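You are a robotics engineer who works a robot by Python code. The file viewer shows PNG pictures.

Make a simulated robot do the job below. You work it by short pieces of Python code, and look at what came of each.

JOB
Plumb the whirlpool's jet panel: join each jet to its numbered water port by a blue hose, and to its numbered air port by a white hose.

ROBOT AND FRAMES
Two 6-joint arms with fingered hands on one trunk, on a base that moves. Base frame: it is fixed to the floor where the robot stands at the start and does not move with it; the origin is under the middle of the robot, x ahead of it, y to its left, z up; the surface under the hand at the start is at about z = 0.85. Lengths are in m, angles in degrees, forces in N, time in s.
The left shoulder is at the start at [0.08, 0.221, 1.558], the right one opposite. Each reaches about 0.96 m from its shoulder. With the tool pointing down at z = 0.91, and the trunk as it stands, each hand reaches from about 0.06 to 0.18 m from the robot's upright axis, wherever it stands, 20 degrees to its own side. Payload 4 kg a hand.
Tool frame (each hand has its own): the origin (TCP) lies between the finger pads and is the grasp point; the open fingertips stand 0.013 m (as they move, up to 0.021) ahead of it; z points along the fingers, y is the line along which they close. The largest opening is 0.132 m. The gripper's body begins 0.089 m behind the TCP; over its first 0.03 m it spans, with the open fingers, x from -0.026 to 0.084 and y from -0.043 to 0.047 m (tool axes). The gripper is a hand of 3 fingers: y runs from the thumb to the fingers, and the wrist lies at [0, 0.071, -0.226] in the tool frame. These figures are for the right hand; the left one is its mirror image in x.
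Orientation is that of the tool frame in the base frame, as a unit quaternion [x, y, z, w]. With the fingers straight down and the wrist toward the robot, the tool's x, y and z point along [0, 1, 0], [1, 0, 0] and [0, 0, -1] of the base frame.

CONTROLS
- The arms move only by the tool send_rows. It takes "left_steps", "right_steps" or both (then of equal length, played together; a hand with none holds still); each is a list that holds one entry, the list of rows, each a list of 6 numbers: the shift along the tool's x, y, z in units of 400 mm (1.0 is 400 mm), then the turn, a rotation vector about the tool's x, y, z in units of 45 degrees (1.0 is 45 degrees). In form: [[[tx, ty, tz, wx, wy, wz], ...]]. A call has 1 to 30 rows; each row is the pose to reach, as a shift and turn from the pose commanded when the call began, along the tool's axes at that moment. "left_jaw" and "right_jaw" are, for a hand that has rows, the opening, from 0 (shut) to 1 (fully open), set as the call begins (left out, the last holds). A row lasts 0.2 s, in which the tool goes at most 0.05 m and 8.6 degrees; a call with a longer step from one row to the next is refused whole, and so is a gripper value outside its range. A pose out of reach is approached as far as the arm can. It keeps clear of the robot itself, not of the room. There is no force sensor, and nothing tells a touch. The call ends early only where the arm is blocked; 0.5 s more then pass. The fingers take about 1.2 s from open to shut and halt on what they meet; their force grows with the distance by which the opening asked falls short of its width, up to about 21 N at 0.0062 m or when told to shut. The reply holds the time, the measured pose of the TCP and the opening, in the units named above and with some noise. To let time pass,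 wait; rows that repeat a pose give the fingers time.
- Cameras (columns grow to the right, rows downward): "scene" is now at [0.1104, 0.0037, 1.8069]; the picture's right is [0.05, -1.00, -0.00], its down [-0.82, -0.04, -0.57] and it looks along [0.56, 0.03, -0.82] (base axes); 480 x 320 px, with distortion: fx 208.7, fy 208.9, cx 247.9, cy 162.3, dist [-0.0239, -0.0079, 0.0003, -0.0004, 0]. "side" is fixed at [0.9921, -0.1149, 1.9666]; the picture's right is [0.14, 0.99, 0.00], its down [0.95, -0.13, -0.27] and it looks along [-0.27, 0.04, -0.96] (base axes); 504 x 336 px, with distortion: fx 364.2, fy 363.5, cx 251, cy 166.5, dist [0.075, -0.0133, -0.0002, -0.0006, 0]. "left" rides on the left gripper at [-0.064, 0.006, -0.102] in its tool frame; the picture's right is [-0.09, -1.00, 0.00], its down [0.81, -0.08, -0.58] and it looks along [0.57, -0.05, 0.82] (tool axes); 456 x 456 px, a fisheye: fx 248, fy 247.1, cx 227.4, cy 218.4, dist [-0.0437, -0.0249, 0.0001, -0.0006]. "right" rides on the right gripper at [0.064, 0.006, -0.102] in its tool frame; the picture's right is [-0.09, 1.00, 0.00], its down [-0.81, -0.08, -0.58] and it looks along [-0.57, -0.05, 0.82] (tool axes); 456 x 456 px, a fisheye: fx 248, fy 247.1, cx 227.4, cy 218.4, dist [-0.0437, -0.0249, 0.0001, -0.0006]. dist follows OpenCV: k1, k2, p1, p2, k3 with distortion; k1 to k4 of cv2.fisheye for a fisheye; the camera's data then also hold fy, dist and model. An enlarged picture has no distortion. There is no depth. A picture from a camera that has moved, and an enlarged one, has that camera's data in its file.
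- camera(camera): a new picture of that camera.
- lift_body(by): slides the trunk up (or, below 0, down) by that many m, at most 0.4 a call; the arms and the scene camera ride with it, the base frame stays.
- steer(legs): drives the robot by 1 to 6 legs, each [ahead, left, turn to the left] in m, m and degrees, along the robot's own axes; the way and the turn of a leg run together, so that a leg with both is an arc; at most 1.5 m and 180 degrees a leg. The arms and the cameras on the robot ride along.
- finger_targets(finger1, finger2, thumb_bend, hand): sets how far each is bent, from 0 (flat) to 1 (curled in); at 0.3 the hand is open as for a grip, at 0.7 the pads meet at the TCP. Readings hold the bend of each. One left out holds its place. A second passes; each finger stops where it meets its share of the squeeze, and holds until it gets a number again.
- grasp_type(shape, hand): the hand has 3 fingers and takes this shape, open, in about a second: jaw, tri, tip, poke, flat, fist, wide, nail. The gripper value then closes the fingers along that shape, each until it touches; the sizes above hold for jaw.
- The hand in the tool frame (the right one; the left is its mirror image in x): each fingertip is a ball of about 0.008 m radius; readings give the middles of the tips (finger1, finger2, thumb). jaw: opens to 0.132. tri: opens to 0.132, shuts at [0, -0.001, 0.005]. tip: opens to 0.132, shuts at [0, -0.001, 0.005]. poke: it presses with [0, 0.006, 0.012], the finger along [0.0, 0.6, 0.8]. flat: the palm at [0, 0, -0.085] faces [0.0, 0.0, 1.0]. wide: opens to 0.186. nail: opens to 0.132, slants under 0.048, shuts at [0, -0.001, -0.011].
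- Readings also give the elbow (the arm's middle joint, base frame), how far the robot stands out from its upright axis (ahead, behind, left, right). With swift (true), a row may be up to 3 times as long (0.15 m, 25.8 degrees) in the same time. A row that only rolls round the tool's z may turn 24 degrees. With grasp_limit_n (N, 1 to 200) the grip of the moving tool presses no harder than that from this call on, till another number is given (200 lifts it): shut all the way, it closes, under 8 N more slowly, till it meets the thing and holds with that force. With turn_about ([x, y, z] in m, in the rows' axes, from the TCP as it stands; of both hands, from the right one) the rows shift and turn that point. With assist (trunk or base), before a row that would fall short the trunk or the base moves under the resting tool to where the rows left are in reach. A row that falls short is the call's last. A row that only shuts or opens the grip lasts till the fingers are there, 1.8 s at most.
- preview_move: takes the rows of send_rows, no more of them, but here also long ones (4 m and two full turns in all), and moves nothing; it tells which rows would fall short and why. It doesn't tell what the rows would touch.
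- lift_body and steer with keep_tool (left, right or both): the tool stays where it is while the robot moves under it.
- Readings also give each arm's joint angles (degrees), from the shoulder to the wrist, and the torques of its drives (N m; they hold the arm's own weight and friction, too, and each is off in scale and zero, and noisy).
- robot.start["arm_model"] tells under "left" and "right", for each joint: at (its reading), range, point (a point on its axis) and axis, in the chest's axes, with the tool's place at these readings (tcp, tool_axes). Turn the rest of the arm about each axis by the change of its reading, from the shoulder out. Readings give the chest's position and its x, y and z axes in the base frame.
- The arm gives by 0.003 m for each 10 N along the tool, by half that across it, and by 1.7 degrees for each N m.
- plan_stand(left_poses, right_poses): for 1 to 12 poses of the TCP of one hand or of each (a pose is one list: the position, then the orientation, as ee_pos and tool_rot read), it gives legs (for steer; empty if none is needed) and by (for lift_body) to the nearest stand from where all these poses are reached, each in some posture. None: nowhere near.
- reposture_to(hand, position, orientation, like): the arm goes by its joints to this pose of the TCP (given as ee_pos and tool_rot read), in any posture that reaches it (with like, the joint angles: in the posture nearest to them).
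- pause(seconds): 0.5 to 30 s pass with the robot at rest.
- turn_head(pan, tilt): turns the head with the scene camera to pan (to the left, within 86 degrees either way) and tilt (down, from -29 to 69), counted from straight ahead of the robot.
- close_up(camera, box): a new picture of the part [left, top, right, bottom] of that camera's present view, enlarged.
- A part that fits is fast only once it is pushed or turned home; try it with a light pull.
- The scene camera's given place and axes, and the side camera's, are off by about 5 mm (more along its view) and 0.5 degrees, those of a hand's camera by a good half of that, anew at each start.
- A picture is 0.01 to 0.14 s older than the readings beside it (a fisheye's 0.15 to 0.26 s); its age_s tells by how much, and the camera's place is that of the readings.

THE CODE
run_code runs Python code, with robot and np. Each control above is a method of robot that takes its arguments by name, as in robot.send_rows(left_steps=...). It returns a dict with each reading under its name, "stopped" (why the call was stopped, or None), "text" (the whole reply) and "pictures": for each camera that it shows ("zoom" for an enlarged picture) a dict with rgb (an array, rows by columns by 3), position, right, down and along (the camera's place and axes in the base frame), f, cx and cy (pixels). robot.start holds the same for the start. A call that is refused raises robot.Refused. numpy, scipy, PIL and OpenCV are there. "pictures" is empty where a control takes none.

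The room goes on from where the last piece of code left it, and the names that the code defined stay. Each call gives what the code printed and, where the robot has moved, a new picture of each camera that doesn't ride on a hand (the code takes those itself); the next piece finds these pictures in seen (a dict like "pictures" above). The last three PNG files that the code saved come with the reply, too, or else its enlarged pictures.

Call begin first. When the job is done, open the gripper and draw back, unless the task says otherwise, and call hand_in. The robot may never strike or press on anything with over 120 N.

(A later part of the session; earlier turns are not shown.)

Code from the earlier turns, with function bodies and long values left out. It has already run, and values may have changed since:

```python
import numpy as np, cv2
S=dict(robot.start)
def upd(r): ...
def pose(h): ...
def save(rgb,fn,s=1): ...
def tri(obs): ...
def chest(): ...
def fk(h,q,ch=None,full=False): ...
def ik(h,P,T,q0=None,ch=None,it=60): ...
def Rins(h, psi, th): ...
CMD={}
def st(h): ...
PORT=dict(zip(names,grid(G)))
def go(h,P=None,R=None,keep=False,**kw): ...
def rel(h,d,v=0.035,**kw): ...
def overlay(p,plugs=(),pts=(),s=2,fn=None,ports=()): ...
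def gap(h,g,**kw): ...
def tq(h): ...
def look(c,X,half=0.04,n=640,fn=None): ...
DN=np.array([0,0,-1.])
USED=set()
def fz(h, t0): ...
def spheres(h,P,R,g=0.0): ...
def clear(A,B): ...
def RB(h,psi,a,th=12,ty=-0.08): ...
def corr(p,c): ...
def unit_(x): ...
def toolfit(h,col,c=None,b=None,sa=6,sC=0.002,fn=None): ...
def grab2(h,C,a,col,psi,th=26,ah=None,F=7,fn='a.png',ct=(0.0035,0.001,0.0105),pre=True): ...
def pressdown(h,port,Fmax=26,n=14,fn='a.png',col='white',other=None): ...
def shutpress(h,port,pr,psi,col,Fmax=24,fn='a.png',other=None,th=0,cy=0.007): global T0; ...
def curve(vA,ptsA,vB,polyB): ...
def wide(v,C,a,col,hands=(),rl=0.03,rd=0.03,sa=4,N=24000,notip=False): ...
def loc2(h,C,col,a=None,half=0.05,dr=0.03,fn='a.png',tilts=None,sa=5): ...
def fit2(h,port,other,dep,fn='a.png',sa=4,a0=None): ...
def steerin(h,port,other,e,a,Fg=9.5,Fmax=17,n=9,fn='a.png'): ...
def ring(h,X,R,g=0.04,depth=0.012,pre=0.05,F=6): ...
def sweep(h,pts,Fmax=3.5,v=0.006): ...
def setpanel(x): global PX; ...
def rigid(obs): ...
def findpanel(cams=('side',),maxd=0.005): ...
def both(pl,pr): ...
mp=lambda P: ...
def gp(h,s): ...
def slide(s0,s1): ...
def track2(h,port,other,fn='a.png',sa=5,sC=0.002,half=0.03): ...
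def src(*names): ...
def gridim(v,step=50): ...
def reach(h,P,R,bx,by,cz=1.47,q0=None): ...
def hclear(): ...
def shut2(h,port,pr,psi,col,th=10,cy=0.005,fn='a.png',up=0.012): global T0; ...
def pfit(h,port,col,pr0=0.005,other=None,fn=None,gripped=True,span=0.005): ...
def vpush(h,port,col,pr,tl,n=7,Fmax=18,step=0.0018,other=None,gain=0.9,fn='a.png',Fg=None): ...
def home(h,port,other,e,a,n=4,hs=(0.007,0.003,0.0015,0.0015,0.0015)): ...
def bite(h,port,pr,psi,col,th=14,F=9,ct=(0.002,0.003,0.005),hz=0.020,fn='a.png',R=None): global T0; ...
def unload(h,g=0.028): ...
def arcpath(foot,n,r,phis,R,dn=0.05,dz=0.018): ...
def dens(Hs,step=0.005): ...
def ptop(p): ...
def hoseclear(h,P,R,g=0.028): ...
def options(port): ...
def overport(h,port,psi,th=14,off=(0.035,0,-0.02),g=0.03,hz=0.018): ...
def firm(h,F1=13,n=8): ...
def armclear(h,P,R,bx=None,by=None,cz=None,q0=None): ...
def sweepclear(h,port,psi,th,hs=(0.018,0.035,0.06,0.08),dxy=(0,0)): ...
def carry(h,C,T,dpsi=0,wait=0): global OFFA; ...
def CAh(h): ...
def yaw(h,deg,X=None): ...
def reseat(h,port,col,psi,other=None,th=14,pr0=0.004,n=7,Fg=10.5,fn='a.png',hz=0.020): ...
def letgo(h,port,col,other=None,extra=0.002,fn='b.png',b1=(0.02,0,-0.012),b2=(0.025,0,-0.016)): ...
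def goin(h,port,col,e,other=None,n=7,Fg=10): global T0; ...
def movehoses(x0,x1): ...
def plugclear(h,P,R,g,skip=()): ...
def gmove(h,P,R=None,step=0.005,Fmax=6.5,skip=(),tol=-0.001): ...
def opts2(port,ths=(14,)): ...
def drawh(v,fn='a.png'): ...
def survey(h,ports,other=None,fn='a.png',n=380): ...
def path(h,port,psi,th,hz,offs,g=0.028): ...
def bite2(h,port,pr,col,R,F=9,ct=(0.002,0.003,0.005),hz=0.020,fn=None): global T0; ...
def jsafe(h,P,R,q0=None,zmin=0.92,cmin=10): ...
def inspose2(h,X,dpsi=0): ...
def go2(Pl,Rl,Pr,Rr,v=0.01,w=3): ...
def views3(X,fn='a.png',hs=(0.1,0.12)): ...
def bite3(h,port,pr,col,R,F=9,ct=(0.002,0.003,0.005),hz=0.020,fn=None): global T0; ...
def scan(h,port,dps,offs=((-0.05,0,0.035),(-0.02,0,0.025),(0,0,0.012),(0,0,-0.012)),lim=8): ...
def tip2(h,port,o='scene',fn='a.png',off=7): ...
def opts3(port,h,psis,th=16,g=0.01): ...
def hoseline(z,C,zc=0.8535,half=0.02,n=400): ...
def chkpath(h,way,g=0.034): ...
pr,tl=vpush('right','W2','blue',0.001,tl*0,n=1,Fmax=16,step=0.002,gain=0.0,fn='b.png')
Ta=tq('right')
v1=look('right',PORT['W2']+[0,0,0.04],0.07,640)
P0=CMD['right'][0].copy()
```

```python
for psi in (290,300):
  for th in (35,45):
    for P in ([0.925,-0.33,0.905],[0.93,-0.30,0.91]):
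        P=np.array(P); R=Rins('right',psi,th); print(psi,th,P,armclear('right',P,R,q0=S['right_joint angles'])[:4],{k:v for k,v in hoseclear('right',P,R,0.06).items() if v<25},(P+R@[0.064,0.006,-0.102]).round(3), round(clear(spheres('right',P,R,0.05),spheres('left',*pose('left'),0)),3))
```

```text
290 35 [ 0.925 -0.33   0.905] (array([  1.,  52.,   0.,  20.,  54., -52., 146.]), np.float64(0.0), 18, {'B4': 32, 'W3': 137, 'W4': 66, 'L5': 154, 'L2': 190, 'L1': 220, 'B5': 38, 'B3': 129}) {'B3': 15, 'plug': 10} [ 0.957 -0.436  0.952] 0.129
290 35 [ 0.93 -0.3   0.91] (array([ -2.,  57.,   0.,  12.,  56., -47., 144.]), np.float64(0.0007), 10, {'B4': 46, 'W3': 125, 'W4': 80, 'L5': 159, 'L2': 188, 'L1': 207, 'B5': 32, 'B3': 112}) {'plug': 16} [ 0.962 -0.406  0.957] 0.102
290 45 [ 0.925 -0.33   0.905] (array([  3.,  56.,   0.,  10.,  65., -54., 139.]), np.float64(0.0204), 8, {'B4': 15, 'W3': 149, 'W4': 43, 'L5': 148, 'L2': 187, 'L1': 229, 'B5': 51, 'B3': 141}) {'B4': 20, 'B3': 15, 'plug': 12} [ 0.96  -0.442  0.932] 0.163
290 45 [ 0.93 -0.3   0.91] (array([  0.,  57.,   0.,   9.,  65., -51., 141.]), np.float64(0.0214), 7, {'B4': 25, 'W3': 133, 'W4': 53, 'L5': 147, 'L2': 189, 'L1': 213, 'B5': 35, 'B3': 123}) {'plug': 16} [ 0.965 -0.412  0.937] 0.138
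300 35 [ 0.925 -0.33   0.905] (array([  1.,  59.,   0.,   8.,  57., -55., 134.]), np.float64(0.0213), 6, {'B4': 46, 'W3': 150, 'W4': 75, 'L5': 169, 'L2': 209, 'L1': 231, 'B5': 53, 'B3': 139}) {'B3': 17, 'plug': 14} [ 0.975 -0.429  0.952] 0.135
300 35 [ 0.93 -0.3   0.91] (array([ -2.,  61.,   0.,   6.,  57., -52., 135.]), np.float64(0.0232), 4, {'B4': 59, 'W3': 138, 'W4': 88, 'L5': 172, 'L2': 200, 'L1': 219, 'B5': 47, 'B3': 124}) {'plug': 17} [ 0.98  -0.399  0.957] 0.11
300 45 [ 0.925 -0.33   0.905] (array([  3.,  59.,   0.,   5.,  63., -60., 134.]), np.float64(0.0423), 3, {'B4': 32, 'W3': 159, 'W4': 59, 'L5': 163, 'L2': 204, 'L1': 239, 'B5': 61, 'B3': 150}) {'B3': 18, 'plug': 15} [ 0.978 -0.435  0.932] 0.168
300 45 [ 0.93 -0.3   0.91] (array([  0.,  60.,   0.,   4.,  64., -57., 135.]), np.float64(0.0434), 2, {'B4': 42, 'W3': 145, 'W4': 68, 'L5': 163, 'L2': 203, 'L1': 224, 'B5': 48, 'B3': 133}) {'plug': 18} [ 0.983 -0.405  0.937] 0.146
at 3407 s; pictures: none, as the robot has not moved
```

```python
st('right'); gap('right',0.012,grasp_limit_n=10)
P=np.array([0.93,-0.315,0.935]); R=Rins('right',295,27); print(armclear('right',P,R,q0=S['right_joint angles'])[:3])
go('right',P,R,v=0.01)
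survey('right',['W2','W3','W4','W5'],fn='a.png',n=480)
look('right',PORT['W3']+[0,-0.01,0.012],0.075,1000,'b.png');
```

```text
right P [ 0.9193 -0.3549  0.9506] err [ 0.5278 -2.4895 -0.2632] rot [-0.1  0.1 -0.1] q [-3.3, 53.1, 0.0, 33.7, 27.1, -67.7, 157.8] gap 0.0502
(array([ -3.,  48.,   0.,  36.,  42., -58., 154.]), np.float64(0.0), 18)
W2 proud -0.7 [5.5 6.6] -3
W3 proud -0.5 [3.6 6.9] -1
W4 proud -1.8 [-1.4  5.7] 3
W5 proud -3.9 [-0.1  5.6] -14
at 3410 s; pictures: scene, side, a.png, b.png
```

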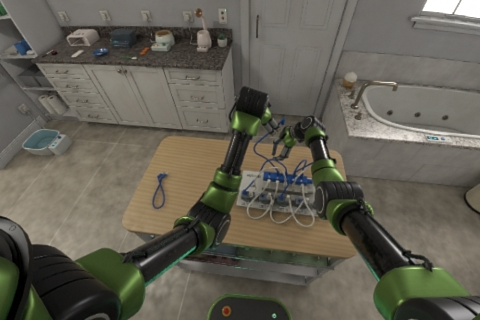

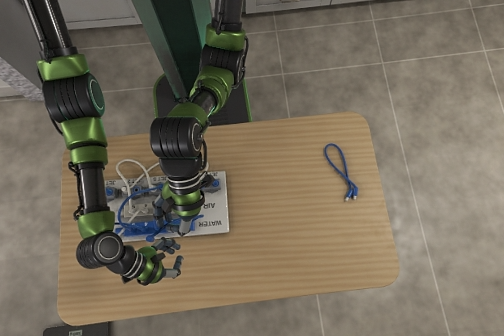

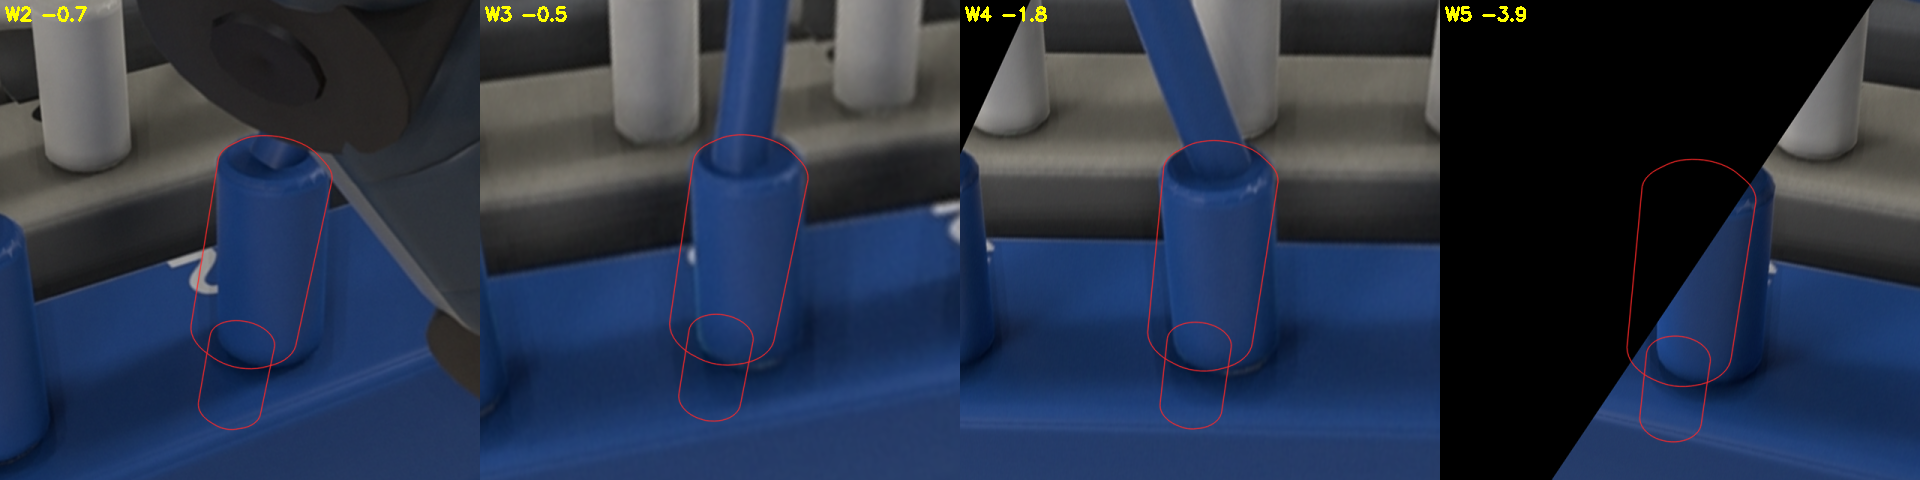

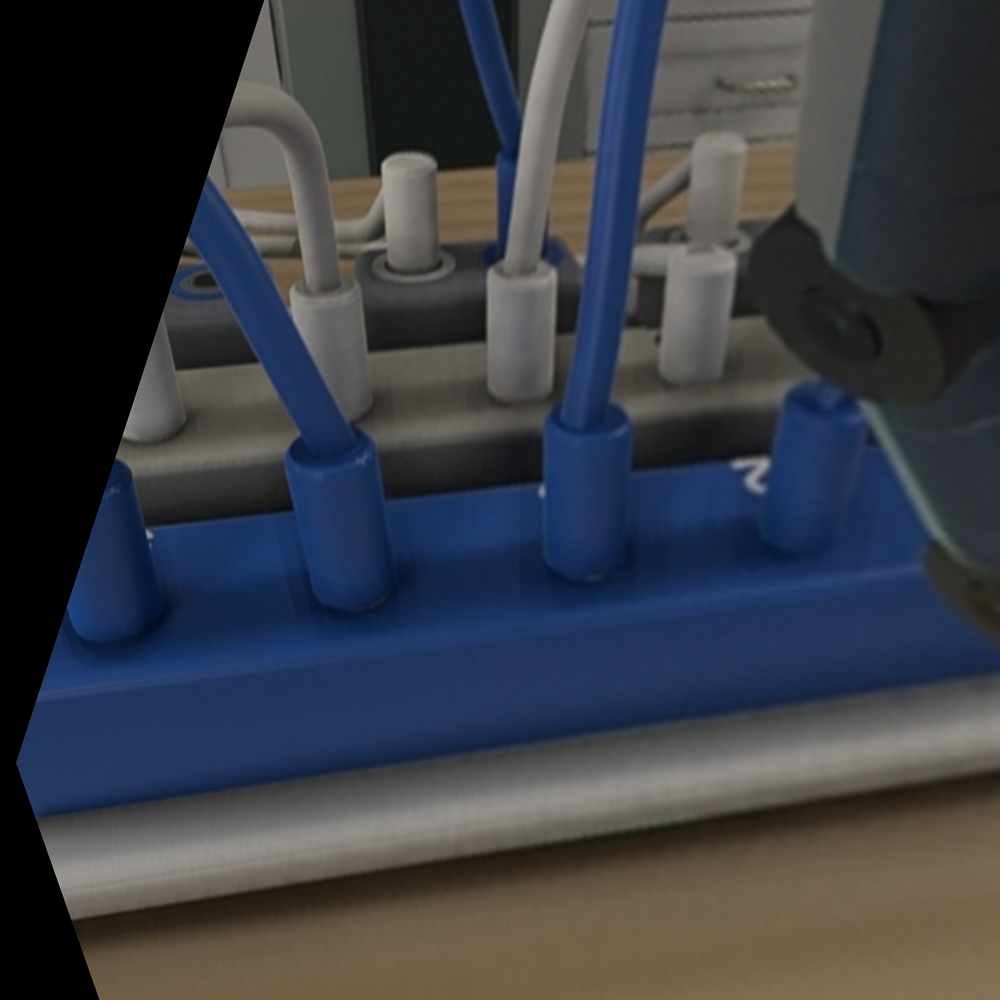

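```python
way=[([0.93,-0.33,1.0],Rins('right',300,25)),([0.935,-0.45,1.06],Rins('right',305,24)),([0.90,-0.62,1.07],Rins('right',310,22)),([0.80,-0.70,1.08],Rins('right',315,15))]
chkpath('right',way,0.012)
for P,R in way: go('right',P,R,v=0.025)
Pt=np.array([0.70,-0.62,1.12]); Rt=Rins('right',245,20)
print(armclear('right',Pt,Rt))
```

```text
[ 0.93 -0.33  1.  ] {} 0.077
[ 0.935 -0.45   1.06 ] {} 0.084
[ 0.9  -0.62  1.07] {} 0.17
[ 0.8  -0.7   1.08] {} 0.294
(True, array([  31.8   ,   43.711 ,    0.    ,   72.0031,   45.9155, -110.8429,  128.3685]), np.float64(4.157061126977851))
(array([  29.,   17.,    0.,  126.,   18., -101., -166.]), np.float64(0.0), 6, {'B4': 311, 'W3': 388, 'W4': 306, 'L5': 278, 'L2': 331, 'L1': 389, 'B5': 337, 'B3': 419}, array([ 0.4 , -0.55,  1.08]))
at 3418 s; pictures: scene, side
```

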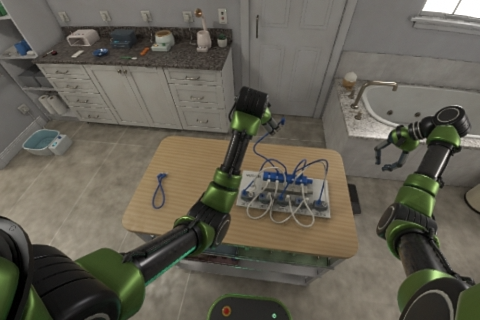

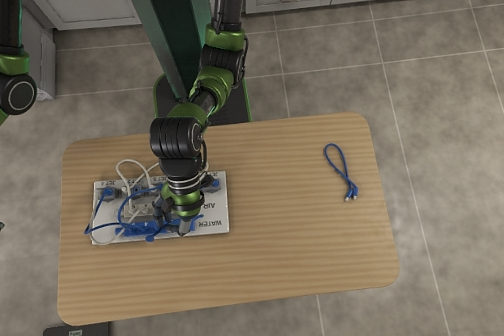

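```python
print(S['robot x, y, heading'],chest()[0])
def segd(A,B): return np.linalg.norm(A[:,None]-B[None],axis=2).min()
def armpts(h,P,R,bx=None,by=None,cz=None,q0=None):
    c,C=chest(); X,Y,_=S['robot x, y, heading']; ch=(c+[0 if bx is None else bx-X,0 if by is None else by-Y,0 if cz is None else cz-c[2]],C)
    q,e=ik(h,np.array(P,float),R,q0 if q0 is not None else [-20,20,0,70,0,-60,-130],ch,150); p,t,pts,axs=fk(h,q,ch,True)
    W=np.array(P)+R@[0,0.071,-0.226]; E=pts[2]; return q,e,E+(W-E)*np.linspace(0,1,30)[:,None]
for bx,by,cz in ((0.189,-0.259,1.43),(0.189,-0.259,1.47),(0.15,-0.259,1.47),(0.15,-0.22,1.47),(0.12,-0.25,1.47)):
  for pl,pr_ in ((62,262),(70,268)):
    ql,el,Ll=armpts('left',[0.76,-0.295,1.125],Rins('left',pl,8),bx,by,cz)
    Rr=RB('right',pr_,DN,24,0); qr,er,Lr=armpts('right',np.array([0.75,-0.345,1.10])-Rr@[0.004,0.001,0.0105],Rr,bx,by,cz)
    R2=RB('right',245,DN,20,0); q2,e2,L2=armpts('right',PORT['J2w']+[0,0,0.022],R2,bx,by,cz)
    print((bx,by,cz),pl,pr_,ql.round(),round(el,3),qr.round(),round(er,3),round(segd(Ll,Lr),3),q2.round(),round(e2,3))
opts3('J2w','right',range(225,285,10),th=18)
```

```text
[0.189, -0.2586, 0.7] [ 0.1897 -0.2575  1.4287]
(0.189, -0.259, 1.43) 62 262 [ -24.   31.    0.  105.    9.  -96. -172.] 0.028 [  -7.   18.    0.  121.    8.  -94. -152.] 0.0 0.2 [  -1.   -2.    0.  111.   -4.  -65. -145.] 0.0
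(0.189, -0.259, 1.43) 70 268 [ -26.   31.    0.  106.    3.  -96. -171.] 0.0 [  -5.   19.    0.  119.   13.  -94. -157.] 0.0 0.198 [  -1.   -2.    0.  111.   -4.  -65. -145.] 0.0
(0.189, -0.259, 1.47) 62 262 [ -24.   28.    0.  103.    9.  -91. -172.] 0.033 [  -7.   14.    0.  118.    8.  -87. -153.] 0.0 0.2 [  -1.   -3.    0.  105.   -4.  -58. -145.] 0.0
(0.189, -0.259, 1.47) 70 268 [ -26.   27.    0.  104.    3.  -90. -171.] 0.0 [  -5.   15.    0.  117.   13.  -88. -159.] 0.0 0.198 [  -1.   -3.    0.  105.   -4.  -58. -145.] 0.0
(0.15, -0.259, 1.47) 62 262 [ -23.   32.    0.   95.   10.  -87. -172.] 0.043 [  -6.   19.    0.  111.    8.  -85. -154.] 0.0 0.2 [  -1.    3.    0.   98.   -4.  -58. -145.] 0.0
(0.15, -0.259, 1.47) 70 268 [ -24.   32.    0.   96.    4.  -87. -172.] 0.004 [  -5.   20.    0.  109.   13.  -85. -160.] 0.0 0.198 [  -1.    3.    0.   98.   -4.  -58. -145.] 0.0
(0.15, -0.22, 1.47) 62 262 [ -26.   34.    0.   91.    8.  -85. -172.] 0.028 [  -1.   18.    0.  112.   12.  -86. -158.] 0.0 0.2 [   4.    3.    0.   98.    1.  -58. -152.] 0.0
(0.15, -0.22, 1.47) 70 268 [ -28.   34.    0.   92.    2.  -85. -170.] 0.0 [   0.   20.    0.  110.   16.  -86. -163.] 0.0 0.198 [   4.    3.    0.   98.    1.  -58. -152.] 0.0
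(0.12, -0.25, 1.47) 62 262 [ -22.   37.    0.   87.   10.  -84. -172.] 0.048 [  -4.   23.    0.  105.    9.  -83. -156.] 0.0 0.2 [   0.    8.    0.   93.   -3.  -57. -147.] 0.0
(0.12, -0.25, 1.47) 70 268 [ -23.   36.    0.   88.    4.  -84. -172.] 0.007 [  -3.   24.    0.  103.   14.  -83. -161.] 0.0 0.198 [   0.    8.    0.   93.   -3.  -57. -147.] 0.0
J2w right 225 {'L5': -6, 'L2': 8, 'plug': 6}
J2w right 235 {'L5': -6, 'L2': 6}
J2w right 245 {'L5': -5, 'L2': 5}
J2w right 255 {'L5': -3, 'L2': 3, 'plug': 9}
J2w right 265 {'L5': -1, 'L2': 1, 'plug': 7}
J2w right 275 {'L5': -1, 'L2': -1, 'plug': 4}
at 3418 s; pictures: none, as the robot has not moved
```

```python
Pt=np.array([0.73,-0.60,1.14]); Rt=Rins('right',235,15)
q0=armclear('right',Pt,Rt)[0]; print(q0)
jsafe('right',Pt,Rt,q0=q0)
st('left')
go('left',[0.83,-0.285,1.15],Rins('left',98,22),v=0.008,w=2.5)
def three(X,fn='a.png',hs=(0.14,0.16,0.2)):
    save(np.hstack([look('right',X,hs[0],640)['rgb'],look('scene',X,hs[1],640)['rgb'],look('side',X,hs[2],640)['rgb']]),fn)
three(np.array([0.81,-0.3,1.05]))
```

```text
[  20.   22.    0.  125.    1. -104. -158.]
jgo [  20.   22.    0.  125.    1. -104. -158.] n 51 low 1.059 box [ 0.73   -0.7368  1.0765] [ 0.9221 -0.5615  1.1961]
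jsafe {'B4': 141, 'W3': 251, 'W4': 170, 'L5': 247, 'L2': 251, 'L1': 336, 'B5': 159, 'B3': 257, 'plug': 211} 0.216
right P [ 0.7313 -0.5994  1.1374] err [ 1.3  0.6 -2.6] rot [-0.1  0.2 -0.1] q [20.0, 21.2, 0.0, 125.5, 0.9, -104.4, -158.3] gap 0.0127
left P [ 0.8748 -0.288   1.157 ] err [ 2.7219 -1.7582 -0.4764] rot [-0.2 -0.   0.1] q [-21.3, 34.8, 0.0, 98.7, -13.8, -85.5, -122.6] gap 0.0
at 3432 s; pictures: scene, side, a.png
```

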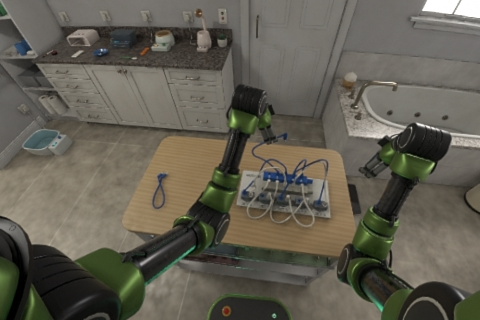

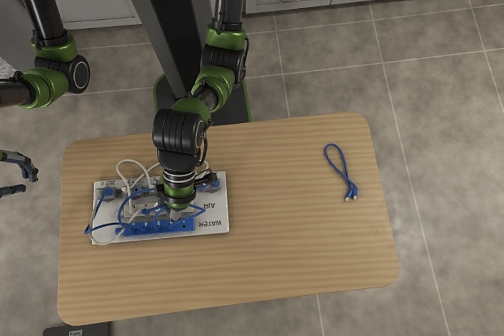

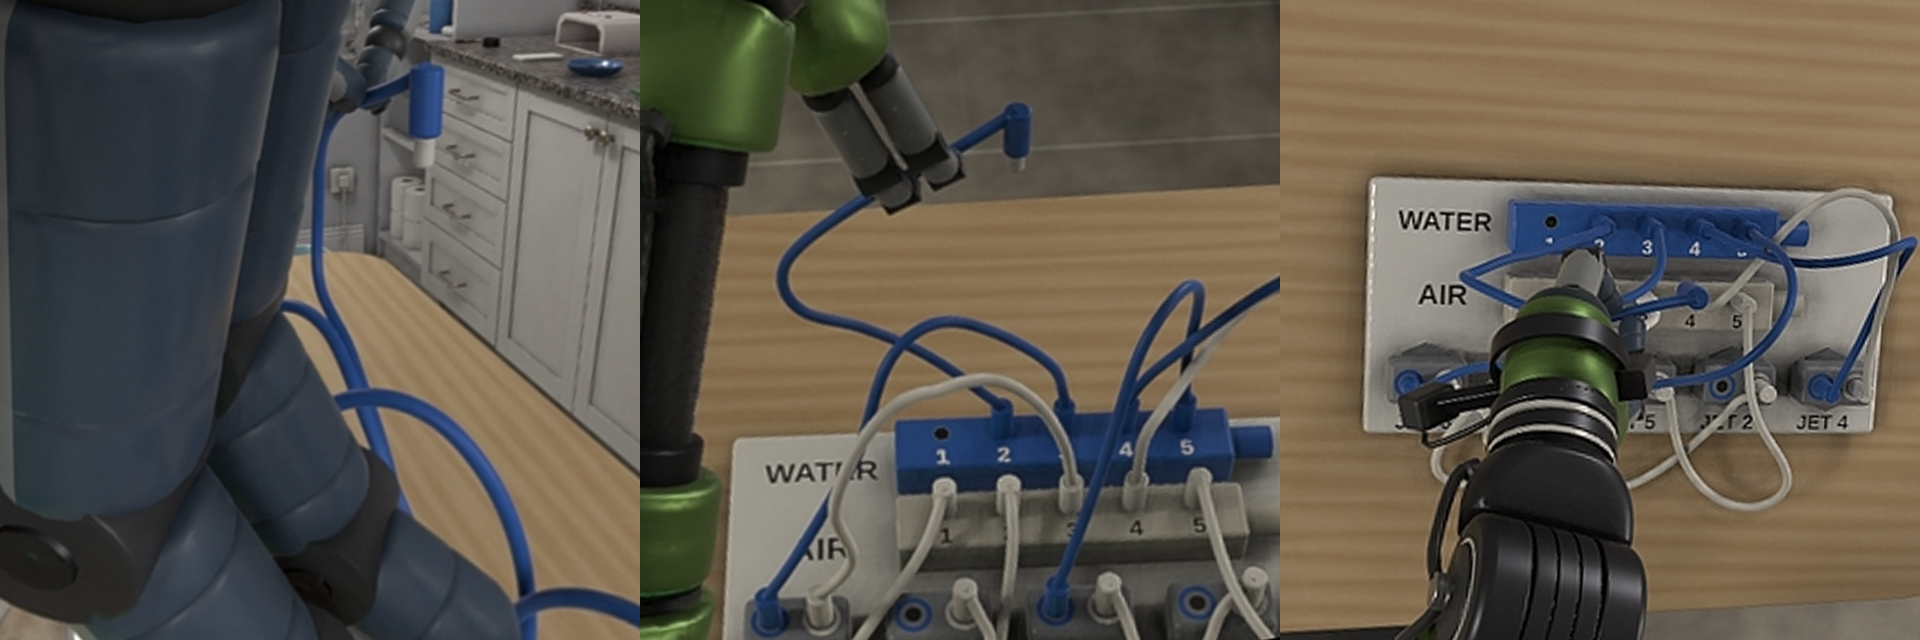

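```python
gap('right',0.05,grasp_limit_n=10)
Ta=tq('left')
go('left',[0.785,-0.305,1.145],Rins('left',75,10),v=0.008,w=2.5); st('left'); print(fz('left',Ta), (np.array(S['left_fingertips'])*1000).round(1).tolist())
go('right',[0.715,-0.50,1.12],Rins('right',250,22),v=0.02); st('right')
three(np.array([0.79,-0.32,1.06]))
```

```text
left P [ 0.7839 -0.3048  1.1442] err [-1.1  0.2 -0.8] rot [ 0.3 -0.2  0.2] q [-25.8, 35.0, 0.0, 102.2, 0.8, -95.9, -165.9] gap 0.0
[ 0.7 -0.3  0.1] [[-12.2, 7.5, 6.6], [11.9, 5.8, 6.1], [-0.2, -10.8, 4.6]]
right P [ 0.7137 -0.5002  1.121 ] err [-1.3 -0.2  1. ] rot [-0.3 -0.3  0. ] q [13.3, 13.8, 0.0, 131.0, 11.7, -100.7, -158.0] gap 0.0488
at 3438 s; pictures: scene, side, a.png
```

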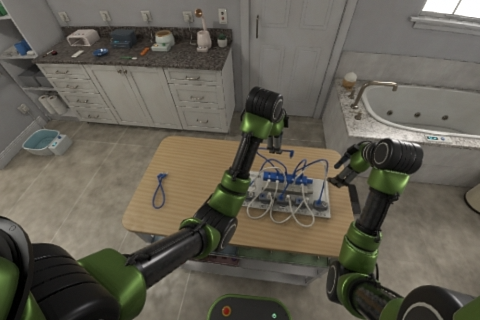

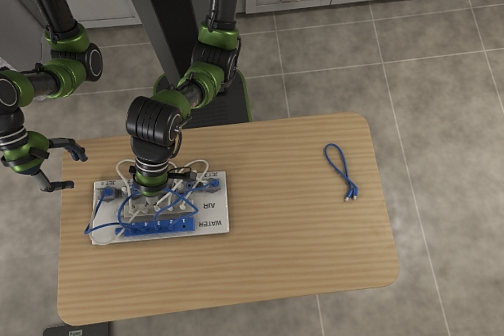

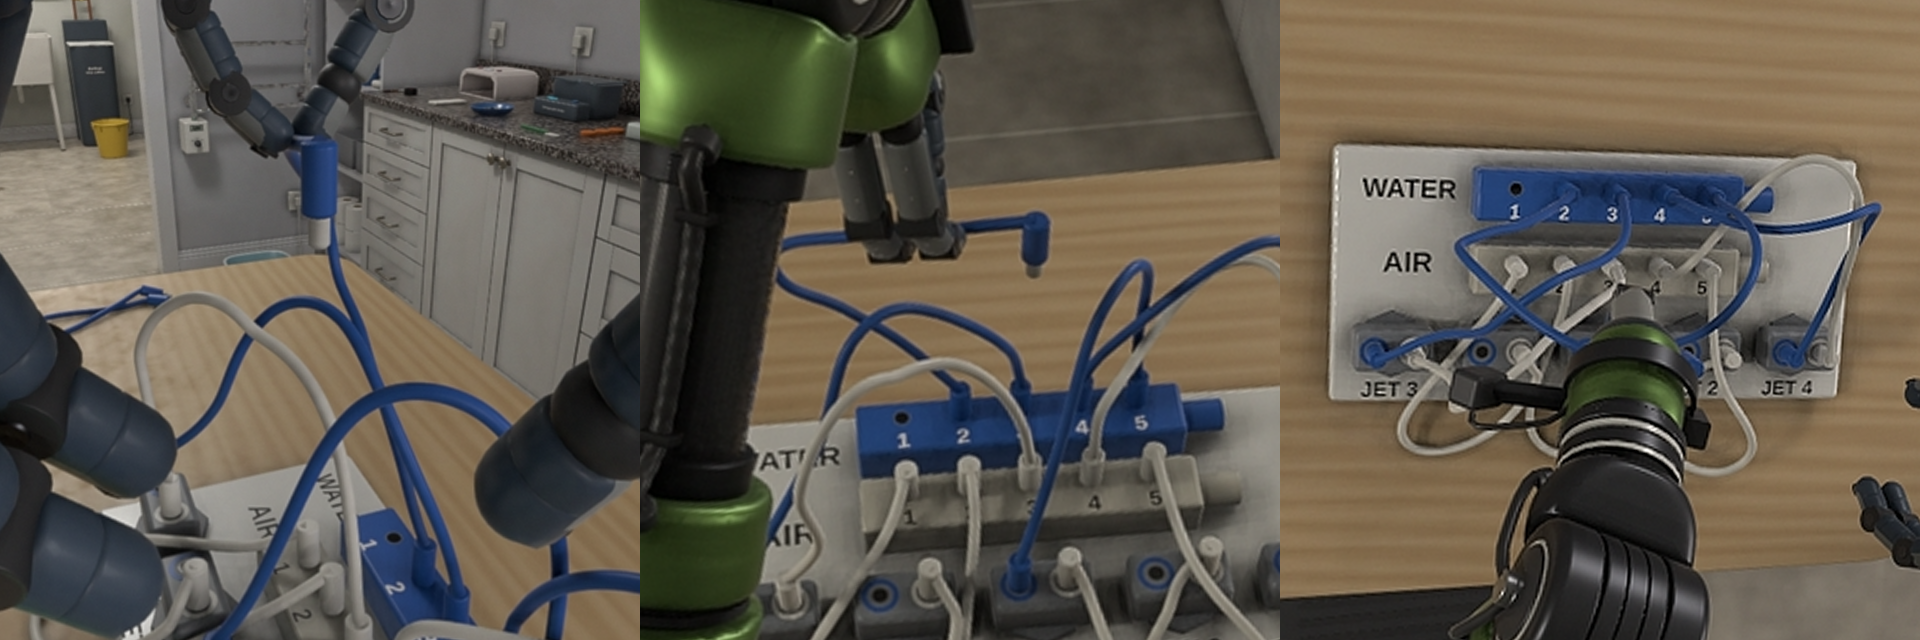

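```python
X=np.array([0.79,-0.32,1.06]); V1=look('right',X,0.14,640); V2=look('scene',X,0.16,640)
CB,res=tri([(V1,(318,178)),(V2,(396,240))]); print(CB,res)
Rg=RB('right',262,DN,24,0.0); Pg=CB-Rg@[0.004,0.001,0.0105]+Rg@[0.05,0,-0.02]
gap('right',0.034,grasp_limit_n=10)
chkpath('right',[(Pg,Rg)])
go('right',Pg,Rg,v=0.015); upd(robot.pause(seconds=0.6))
C,a=loc2('right',CB,'blue')
```

```text
[ 0.775  -0.3535  1.1313] [0. 0.]
[ 0.768 -0.408  1.14 ] {} 0.065
(True, array([   2.3152,   22.7618,    0.    ,  119.6086,   13.9186,  -98.2965, -157.2095]), np.float64(14.369150311174138))
found 28.3 30.0 [ 0.776  -0.3547  1.1325] [-0.01 -0.01 -1.  ] [(107, 0.01)]
at 3442 s; pictures: scene, side, a.png
```

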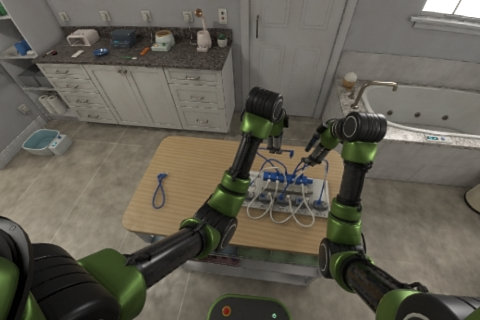

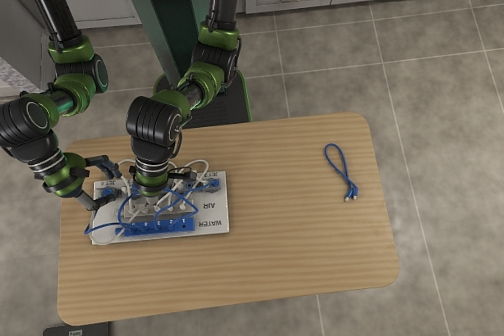

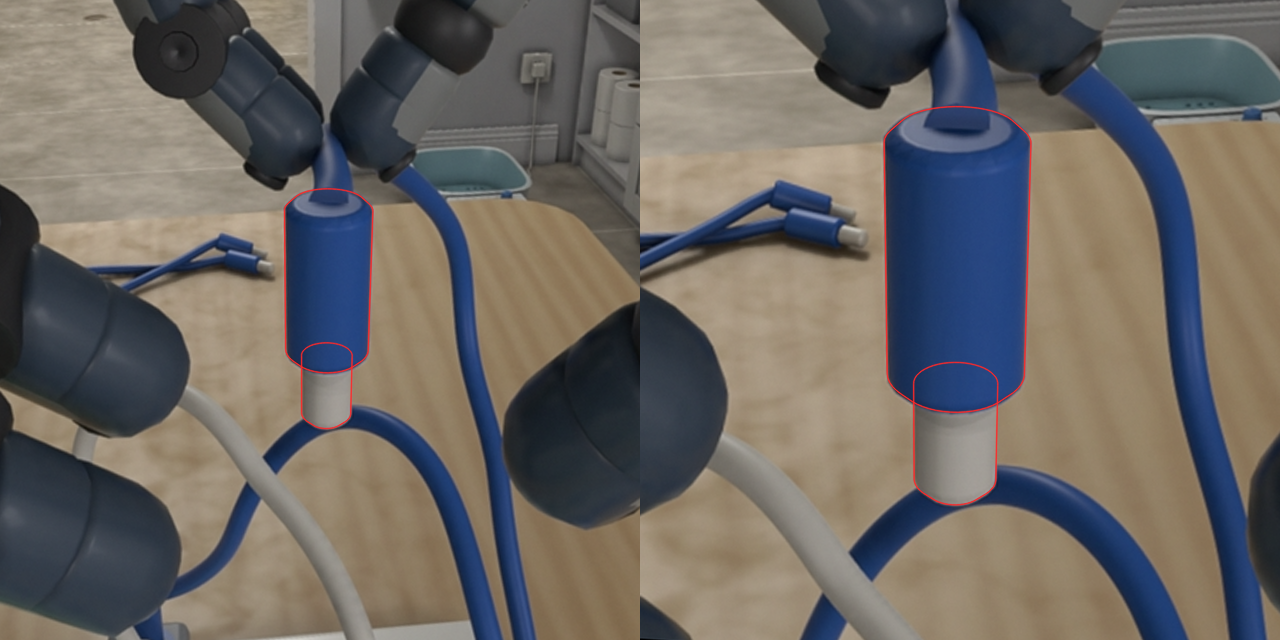

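```python
grab2('right',C,a,'blue',262,th=24,F=6.5,ct=(0.004,0.001,0.0105))
st('right')
scan('right','J2w',(-30,-20,-10,0),offs=((-0.01,0,0.12),(-0.005,0,0.06),(0,0,0.012),(0,0,-0.012)))
```

```text
clear 0.013
found 26.2 27.6 [ 0.7764 -0.3542  1.1314] [-0.003 -0.03  -1.   ] [(105, 0.01)]
grip err [-0.8  0.5  0.8] [0.43 0.01 0.9 ] 29.5 [(97, 0.02)]
[[12.4, 8.8, 4.9], [-12.2, 6.4, 6.5], [0.2, -13.3, 4.0]]
  hold [ 2.3 -0.6 11. ] [0.3  0.06 0.95] 11.3 [(55, 0.01)] [14.9 14.5 12.3]
right P [ 0.7774 -0.3555  1.1429] err [0. 0. 0.] rot [0. 0. 0.] q [-4.7, 23.8, 0.0, 118.8, 9.2, -97.3, -153.3] gap 0.0032
-30 [{}, {}, {}, {'L5': -2, 'L2': 7, 'plug': 7}] open {'L5': -6} (array([  -7.,   -3.,    0.,  112.,  -20.,  -67., -128.]), np.float64(0.0), 35)
-20 [{}, {}, {}, {'L5': -1, 'L2': 5}] open {'L5': -5} (array([  -4.,   -3.,    0.,  112.,  -11.,  -64., -141.]), np.float64(0.0), 31)
-10 [{}, {}, {}, {'L5': 0, 'L2': 3}] open {'L5': -3} (array([  -1.,   -3.,    0.,  112.,   -0.,  -63., -155.]), np.float64(0.0), 17)
0 [{}, {}, {}, {'L5': 1, 'L2': 1, 'plug': 6}] open {'L5': -1, 'L2': 7} (array([   2.,   -1.,    0.,  110.,   10.,  -64., -168.]), np.float64(0.0), 4)
at 3448 s; pictures: scene, side, a.png
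```

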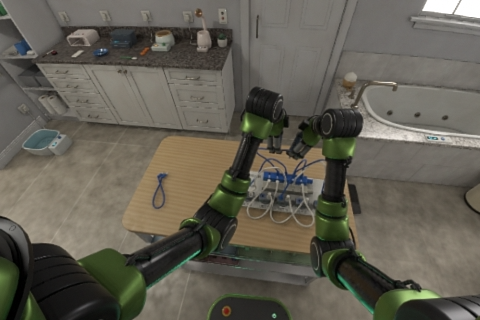

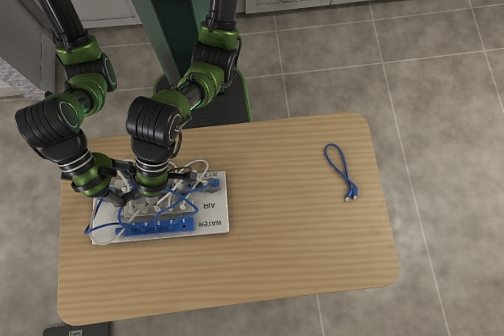

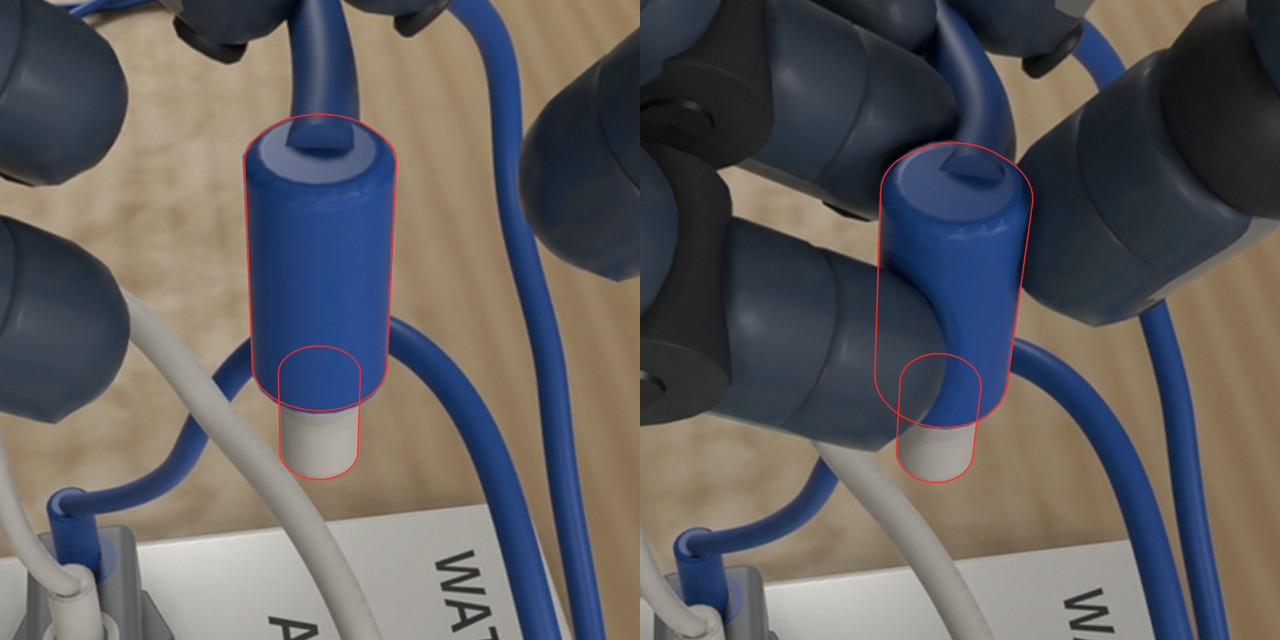

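```python
gap('left',0.055,grasp_limit_n=10); upd(robot.pause(seconds=0.5))
rel('left',[0.003,0.025,0.07],v=0.008)
v,C,a=toolfit('right','blue')
three(np.array([0.79,-0.32,1.06]))
save(overlay(v,[(C,a,'blue')],s=1),'b.png')
```

```text
hold [ 2.  -0.4 11.1] [0.35 0.01 0.94] 15.5 [(60, 0.01)] [15.1 13.2 12.8]
at 3453 s; pictures: scene, side, a.png, b.png
```

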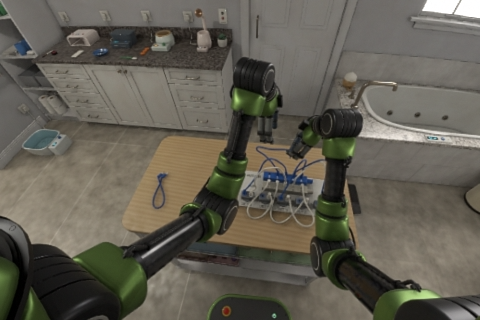

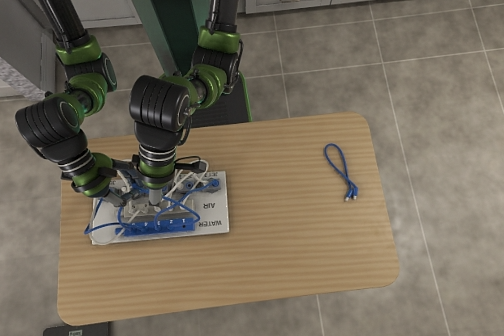

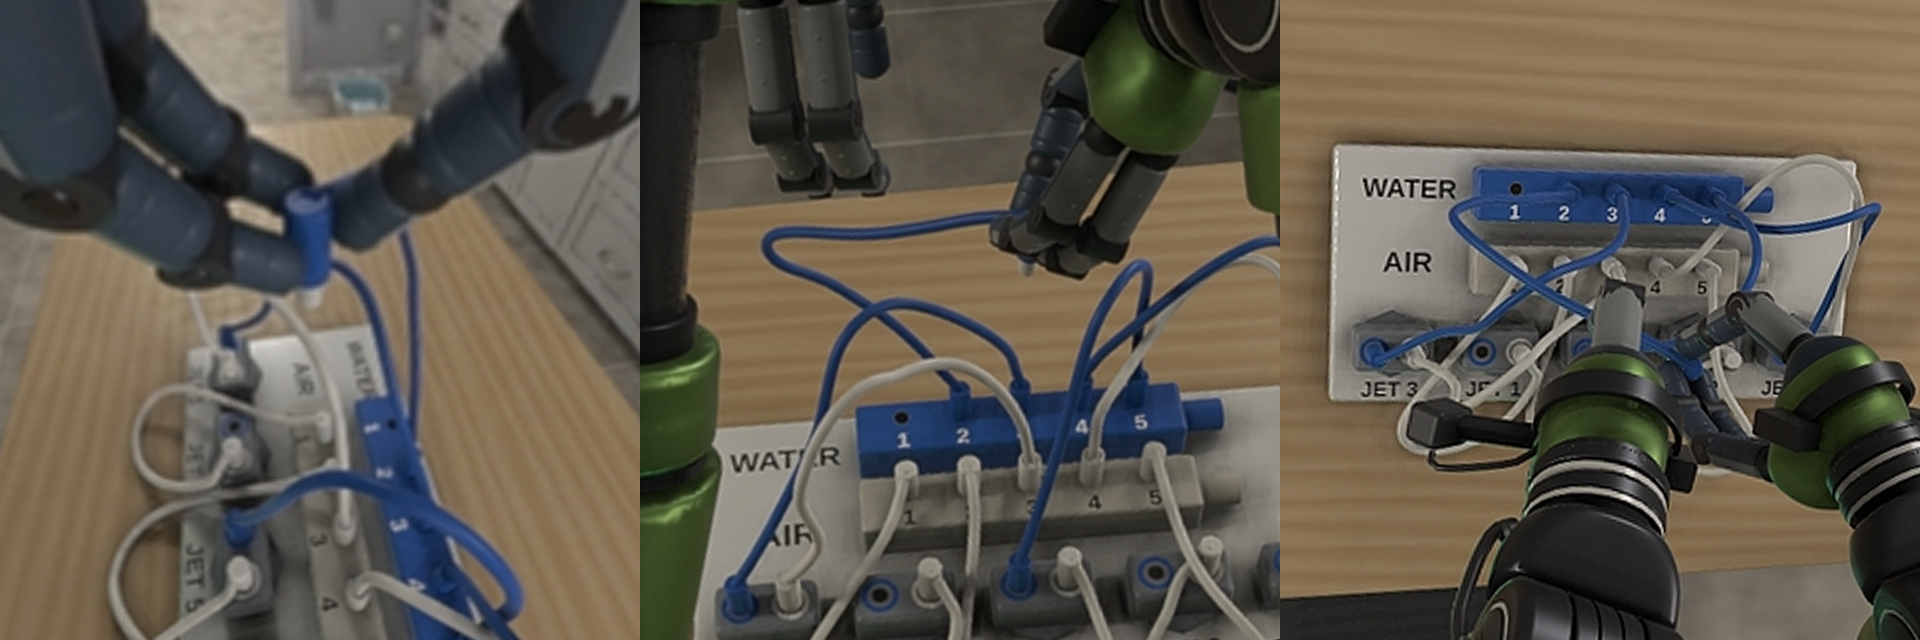

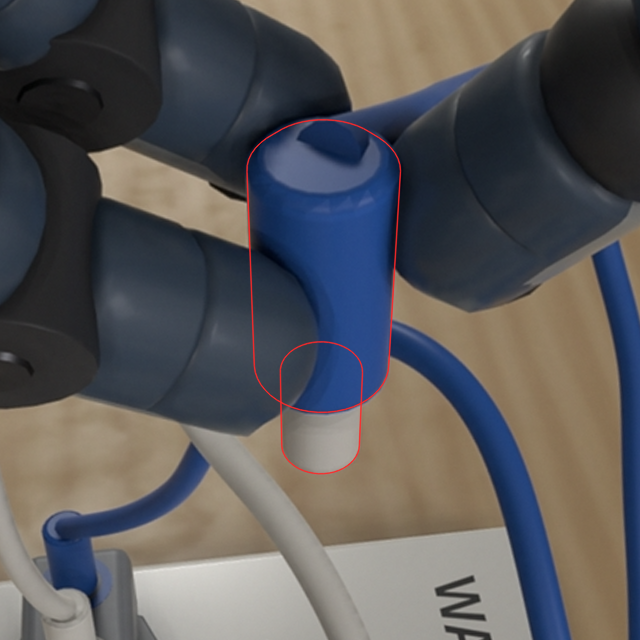

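```python
def obspose(h,C,psi,th=30,d=0.185):
    R=Rins(h,psi,th); s=1 if h=='right' else -1
    return C-R@(np.array([0,0,0.009])+d*np.array([-s*0.62,-0.04,0.78])),R
for psi in (135,145,155):
    Po,Ro=obspose('left',PORT['J2w']+[0,0,0.02],psi); P,R=inspose2('right',PORT['J2w']+[0,0,0.0],-17)
    ql,el,Ll=armpts('left',Po,Ro); qr,er,Lr=armpts('right',P,R)
    print(psi,Po.round(3),ql.round(),round(el,3),round(segd(Ll,Lr),3),round(clear(spheres('left',Po,Ro,0.09),spheres('right',P,R,0.004)),3),{k:v for k,v in hoseclear('left',Po,Ro,0.09).items() if v<30})
go('left',[0.72,-0.22,1.22],Rins('left',105,20),v=0.02)
Ta=tq('right')
P,R=inspose2('right',[0.745,-0.41,1.105],-12); go('right',P,R,v=0.008); print(fz('right',Ta))
v1=look('scene',[0.79,-0.34,1.03],0.16,640)
P,R=inspose2('right',[0.72,-0.455,1.085],-8); go('right',P,R,v=0.008); print(fz('right',Ta)); st('right')
save(np.hstack([v1['rgb'],look('scene',[0.79,-0.34,1.03],0.16,640)['rgb'],look('side',[0.79,-0.34,1.03],0.2,640)['rgb']]),'a.png')
```

```text
135 [ 0.595 -0.305  0.99 ] [-51.  -6.   0. 125. -42. -92. -86.] 0.0 0.212 0.109 {}
145 [ 0.576 -0.329  0.99 ] [ -58.   -2.    0.  121.  -50. -103.  -75.] 0.0 0.173 0.107 {}
155 [ 0.562 -0.356  0.99 ] [ -64.    3.    0.  115.  -54. -114.  -66.] 0.0 0.135 0.093 {}
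[-0.2  0.2  2.2]
[-0.5  0.2  2.5]
right P [ 0.7188 -0.4566  1.1217] err [ 0.1948 -0.0458  0.6059] rot [ 0.1 -0.2 -0.1] q [3.4, 13.0, 0.0, 132.7, -1.7, -100.7, -148.8] gap 0.0036
at 3459 s; pictures: scene, side, a.png
```

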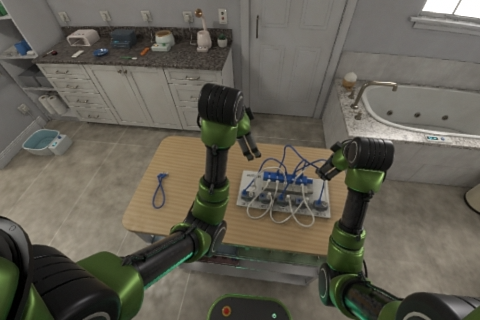

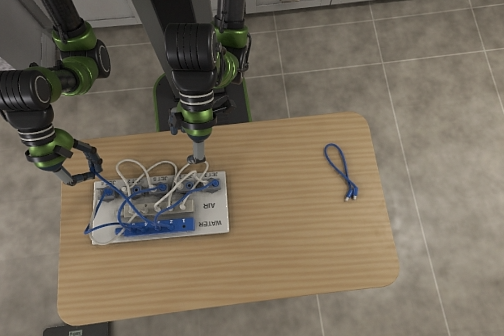

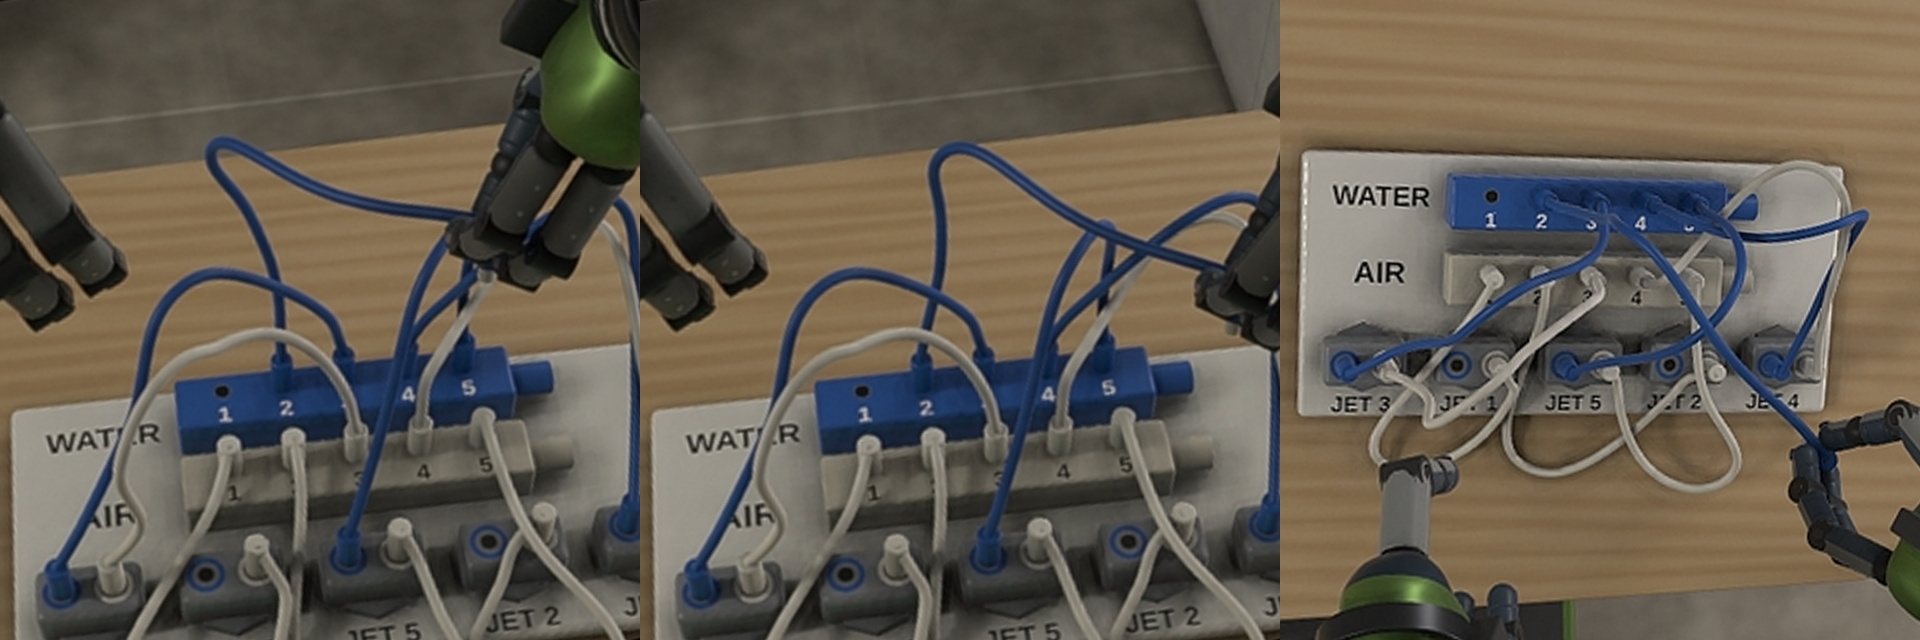

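```python
Ta=tq('right')
P,R=inspose2('right',[0.708,-0.425,1.02],2); gmove('right',P,R,step=0.012); print(fz('right',Ta))
v1=look('scene',[0.79,-0.36,1.0],0.15,640)
P,R=inspose2('right',[0.715,-0.424,0.945],0); gmove('right',P,R,step=0.01); print(fz('right',Ta)); st('right')
Po,Ro=obspose('left',PORT['J2w']+[0,0,0.02],143); gap('left',0.09,grasp_limit_n=10)
way=[([0.62,-0.26,1.15],Rins('left',128,28)),(Po,Ro)]; chkpath('left',way,0.09)
save(np.hstack([v1['rgb'],look('scene',[0.79,-0.36,1.0],0.15,640)['rgb'],look('side',[0.79,-0.36,1.0],0.18,640)['rgb']]),'a.png')
```

```text
[ 1.1 -0.1 -0.8]
[ 0.9  0.4 -1.1]
right P [ 0.7144 -0.4262  0.9802] err [ 0.7397 -0.5981 -0.8941] rot [ 0.2 -0.1 -0.1] q [-0.9, -1.4, 0.0, 121.5, -3.4, -75.5, -145.9] gap 0.0035
[ 0.62 -0.26  1.15] {} 0.107
[ 0.58  -0.324  0.99 ] {} 0.097
(True, array([ -56.9635,   -2.903 ,    0.    ,  122.1574,  -48.3058, -101.2542,  -77.4113]), np.float64(0.8061812014121159))
at 3472 s; pictures: scene, side, a.png
```

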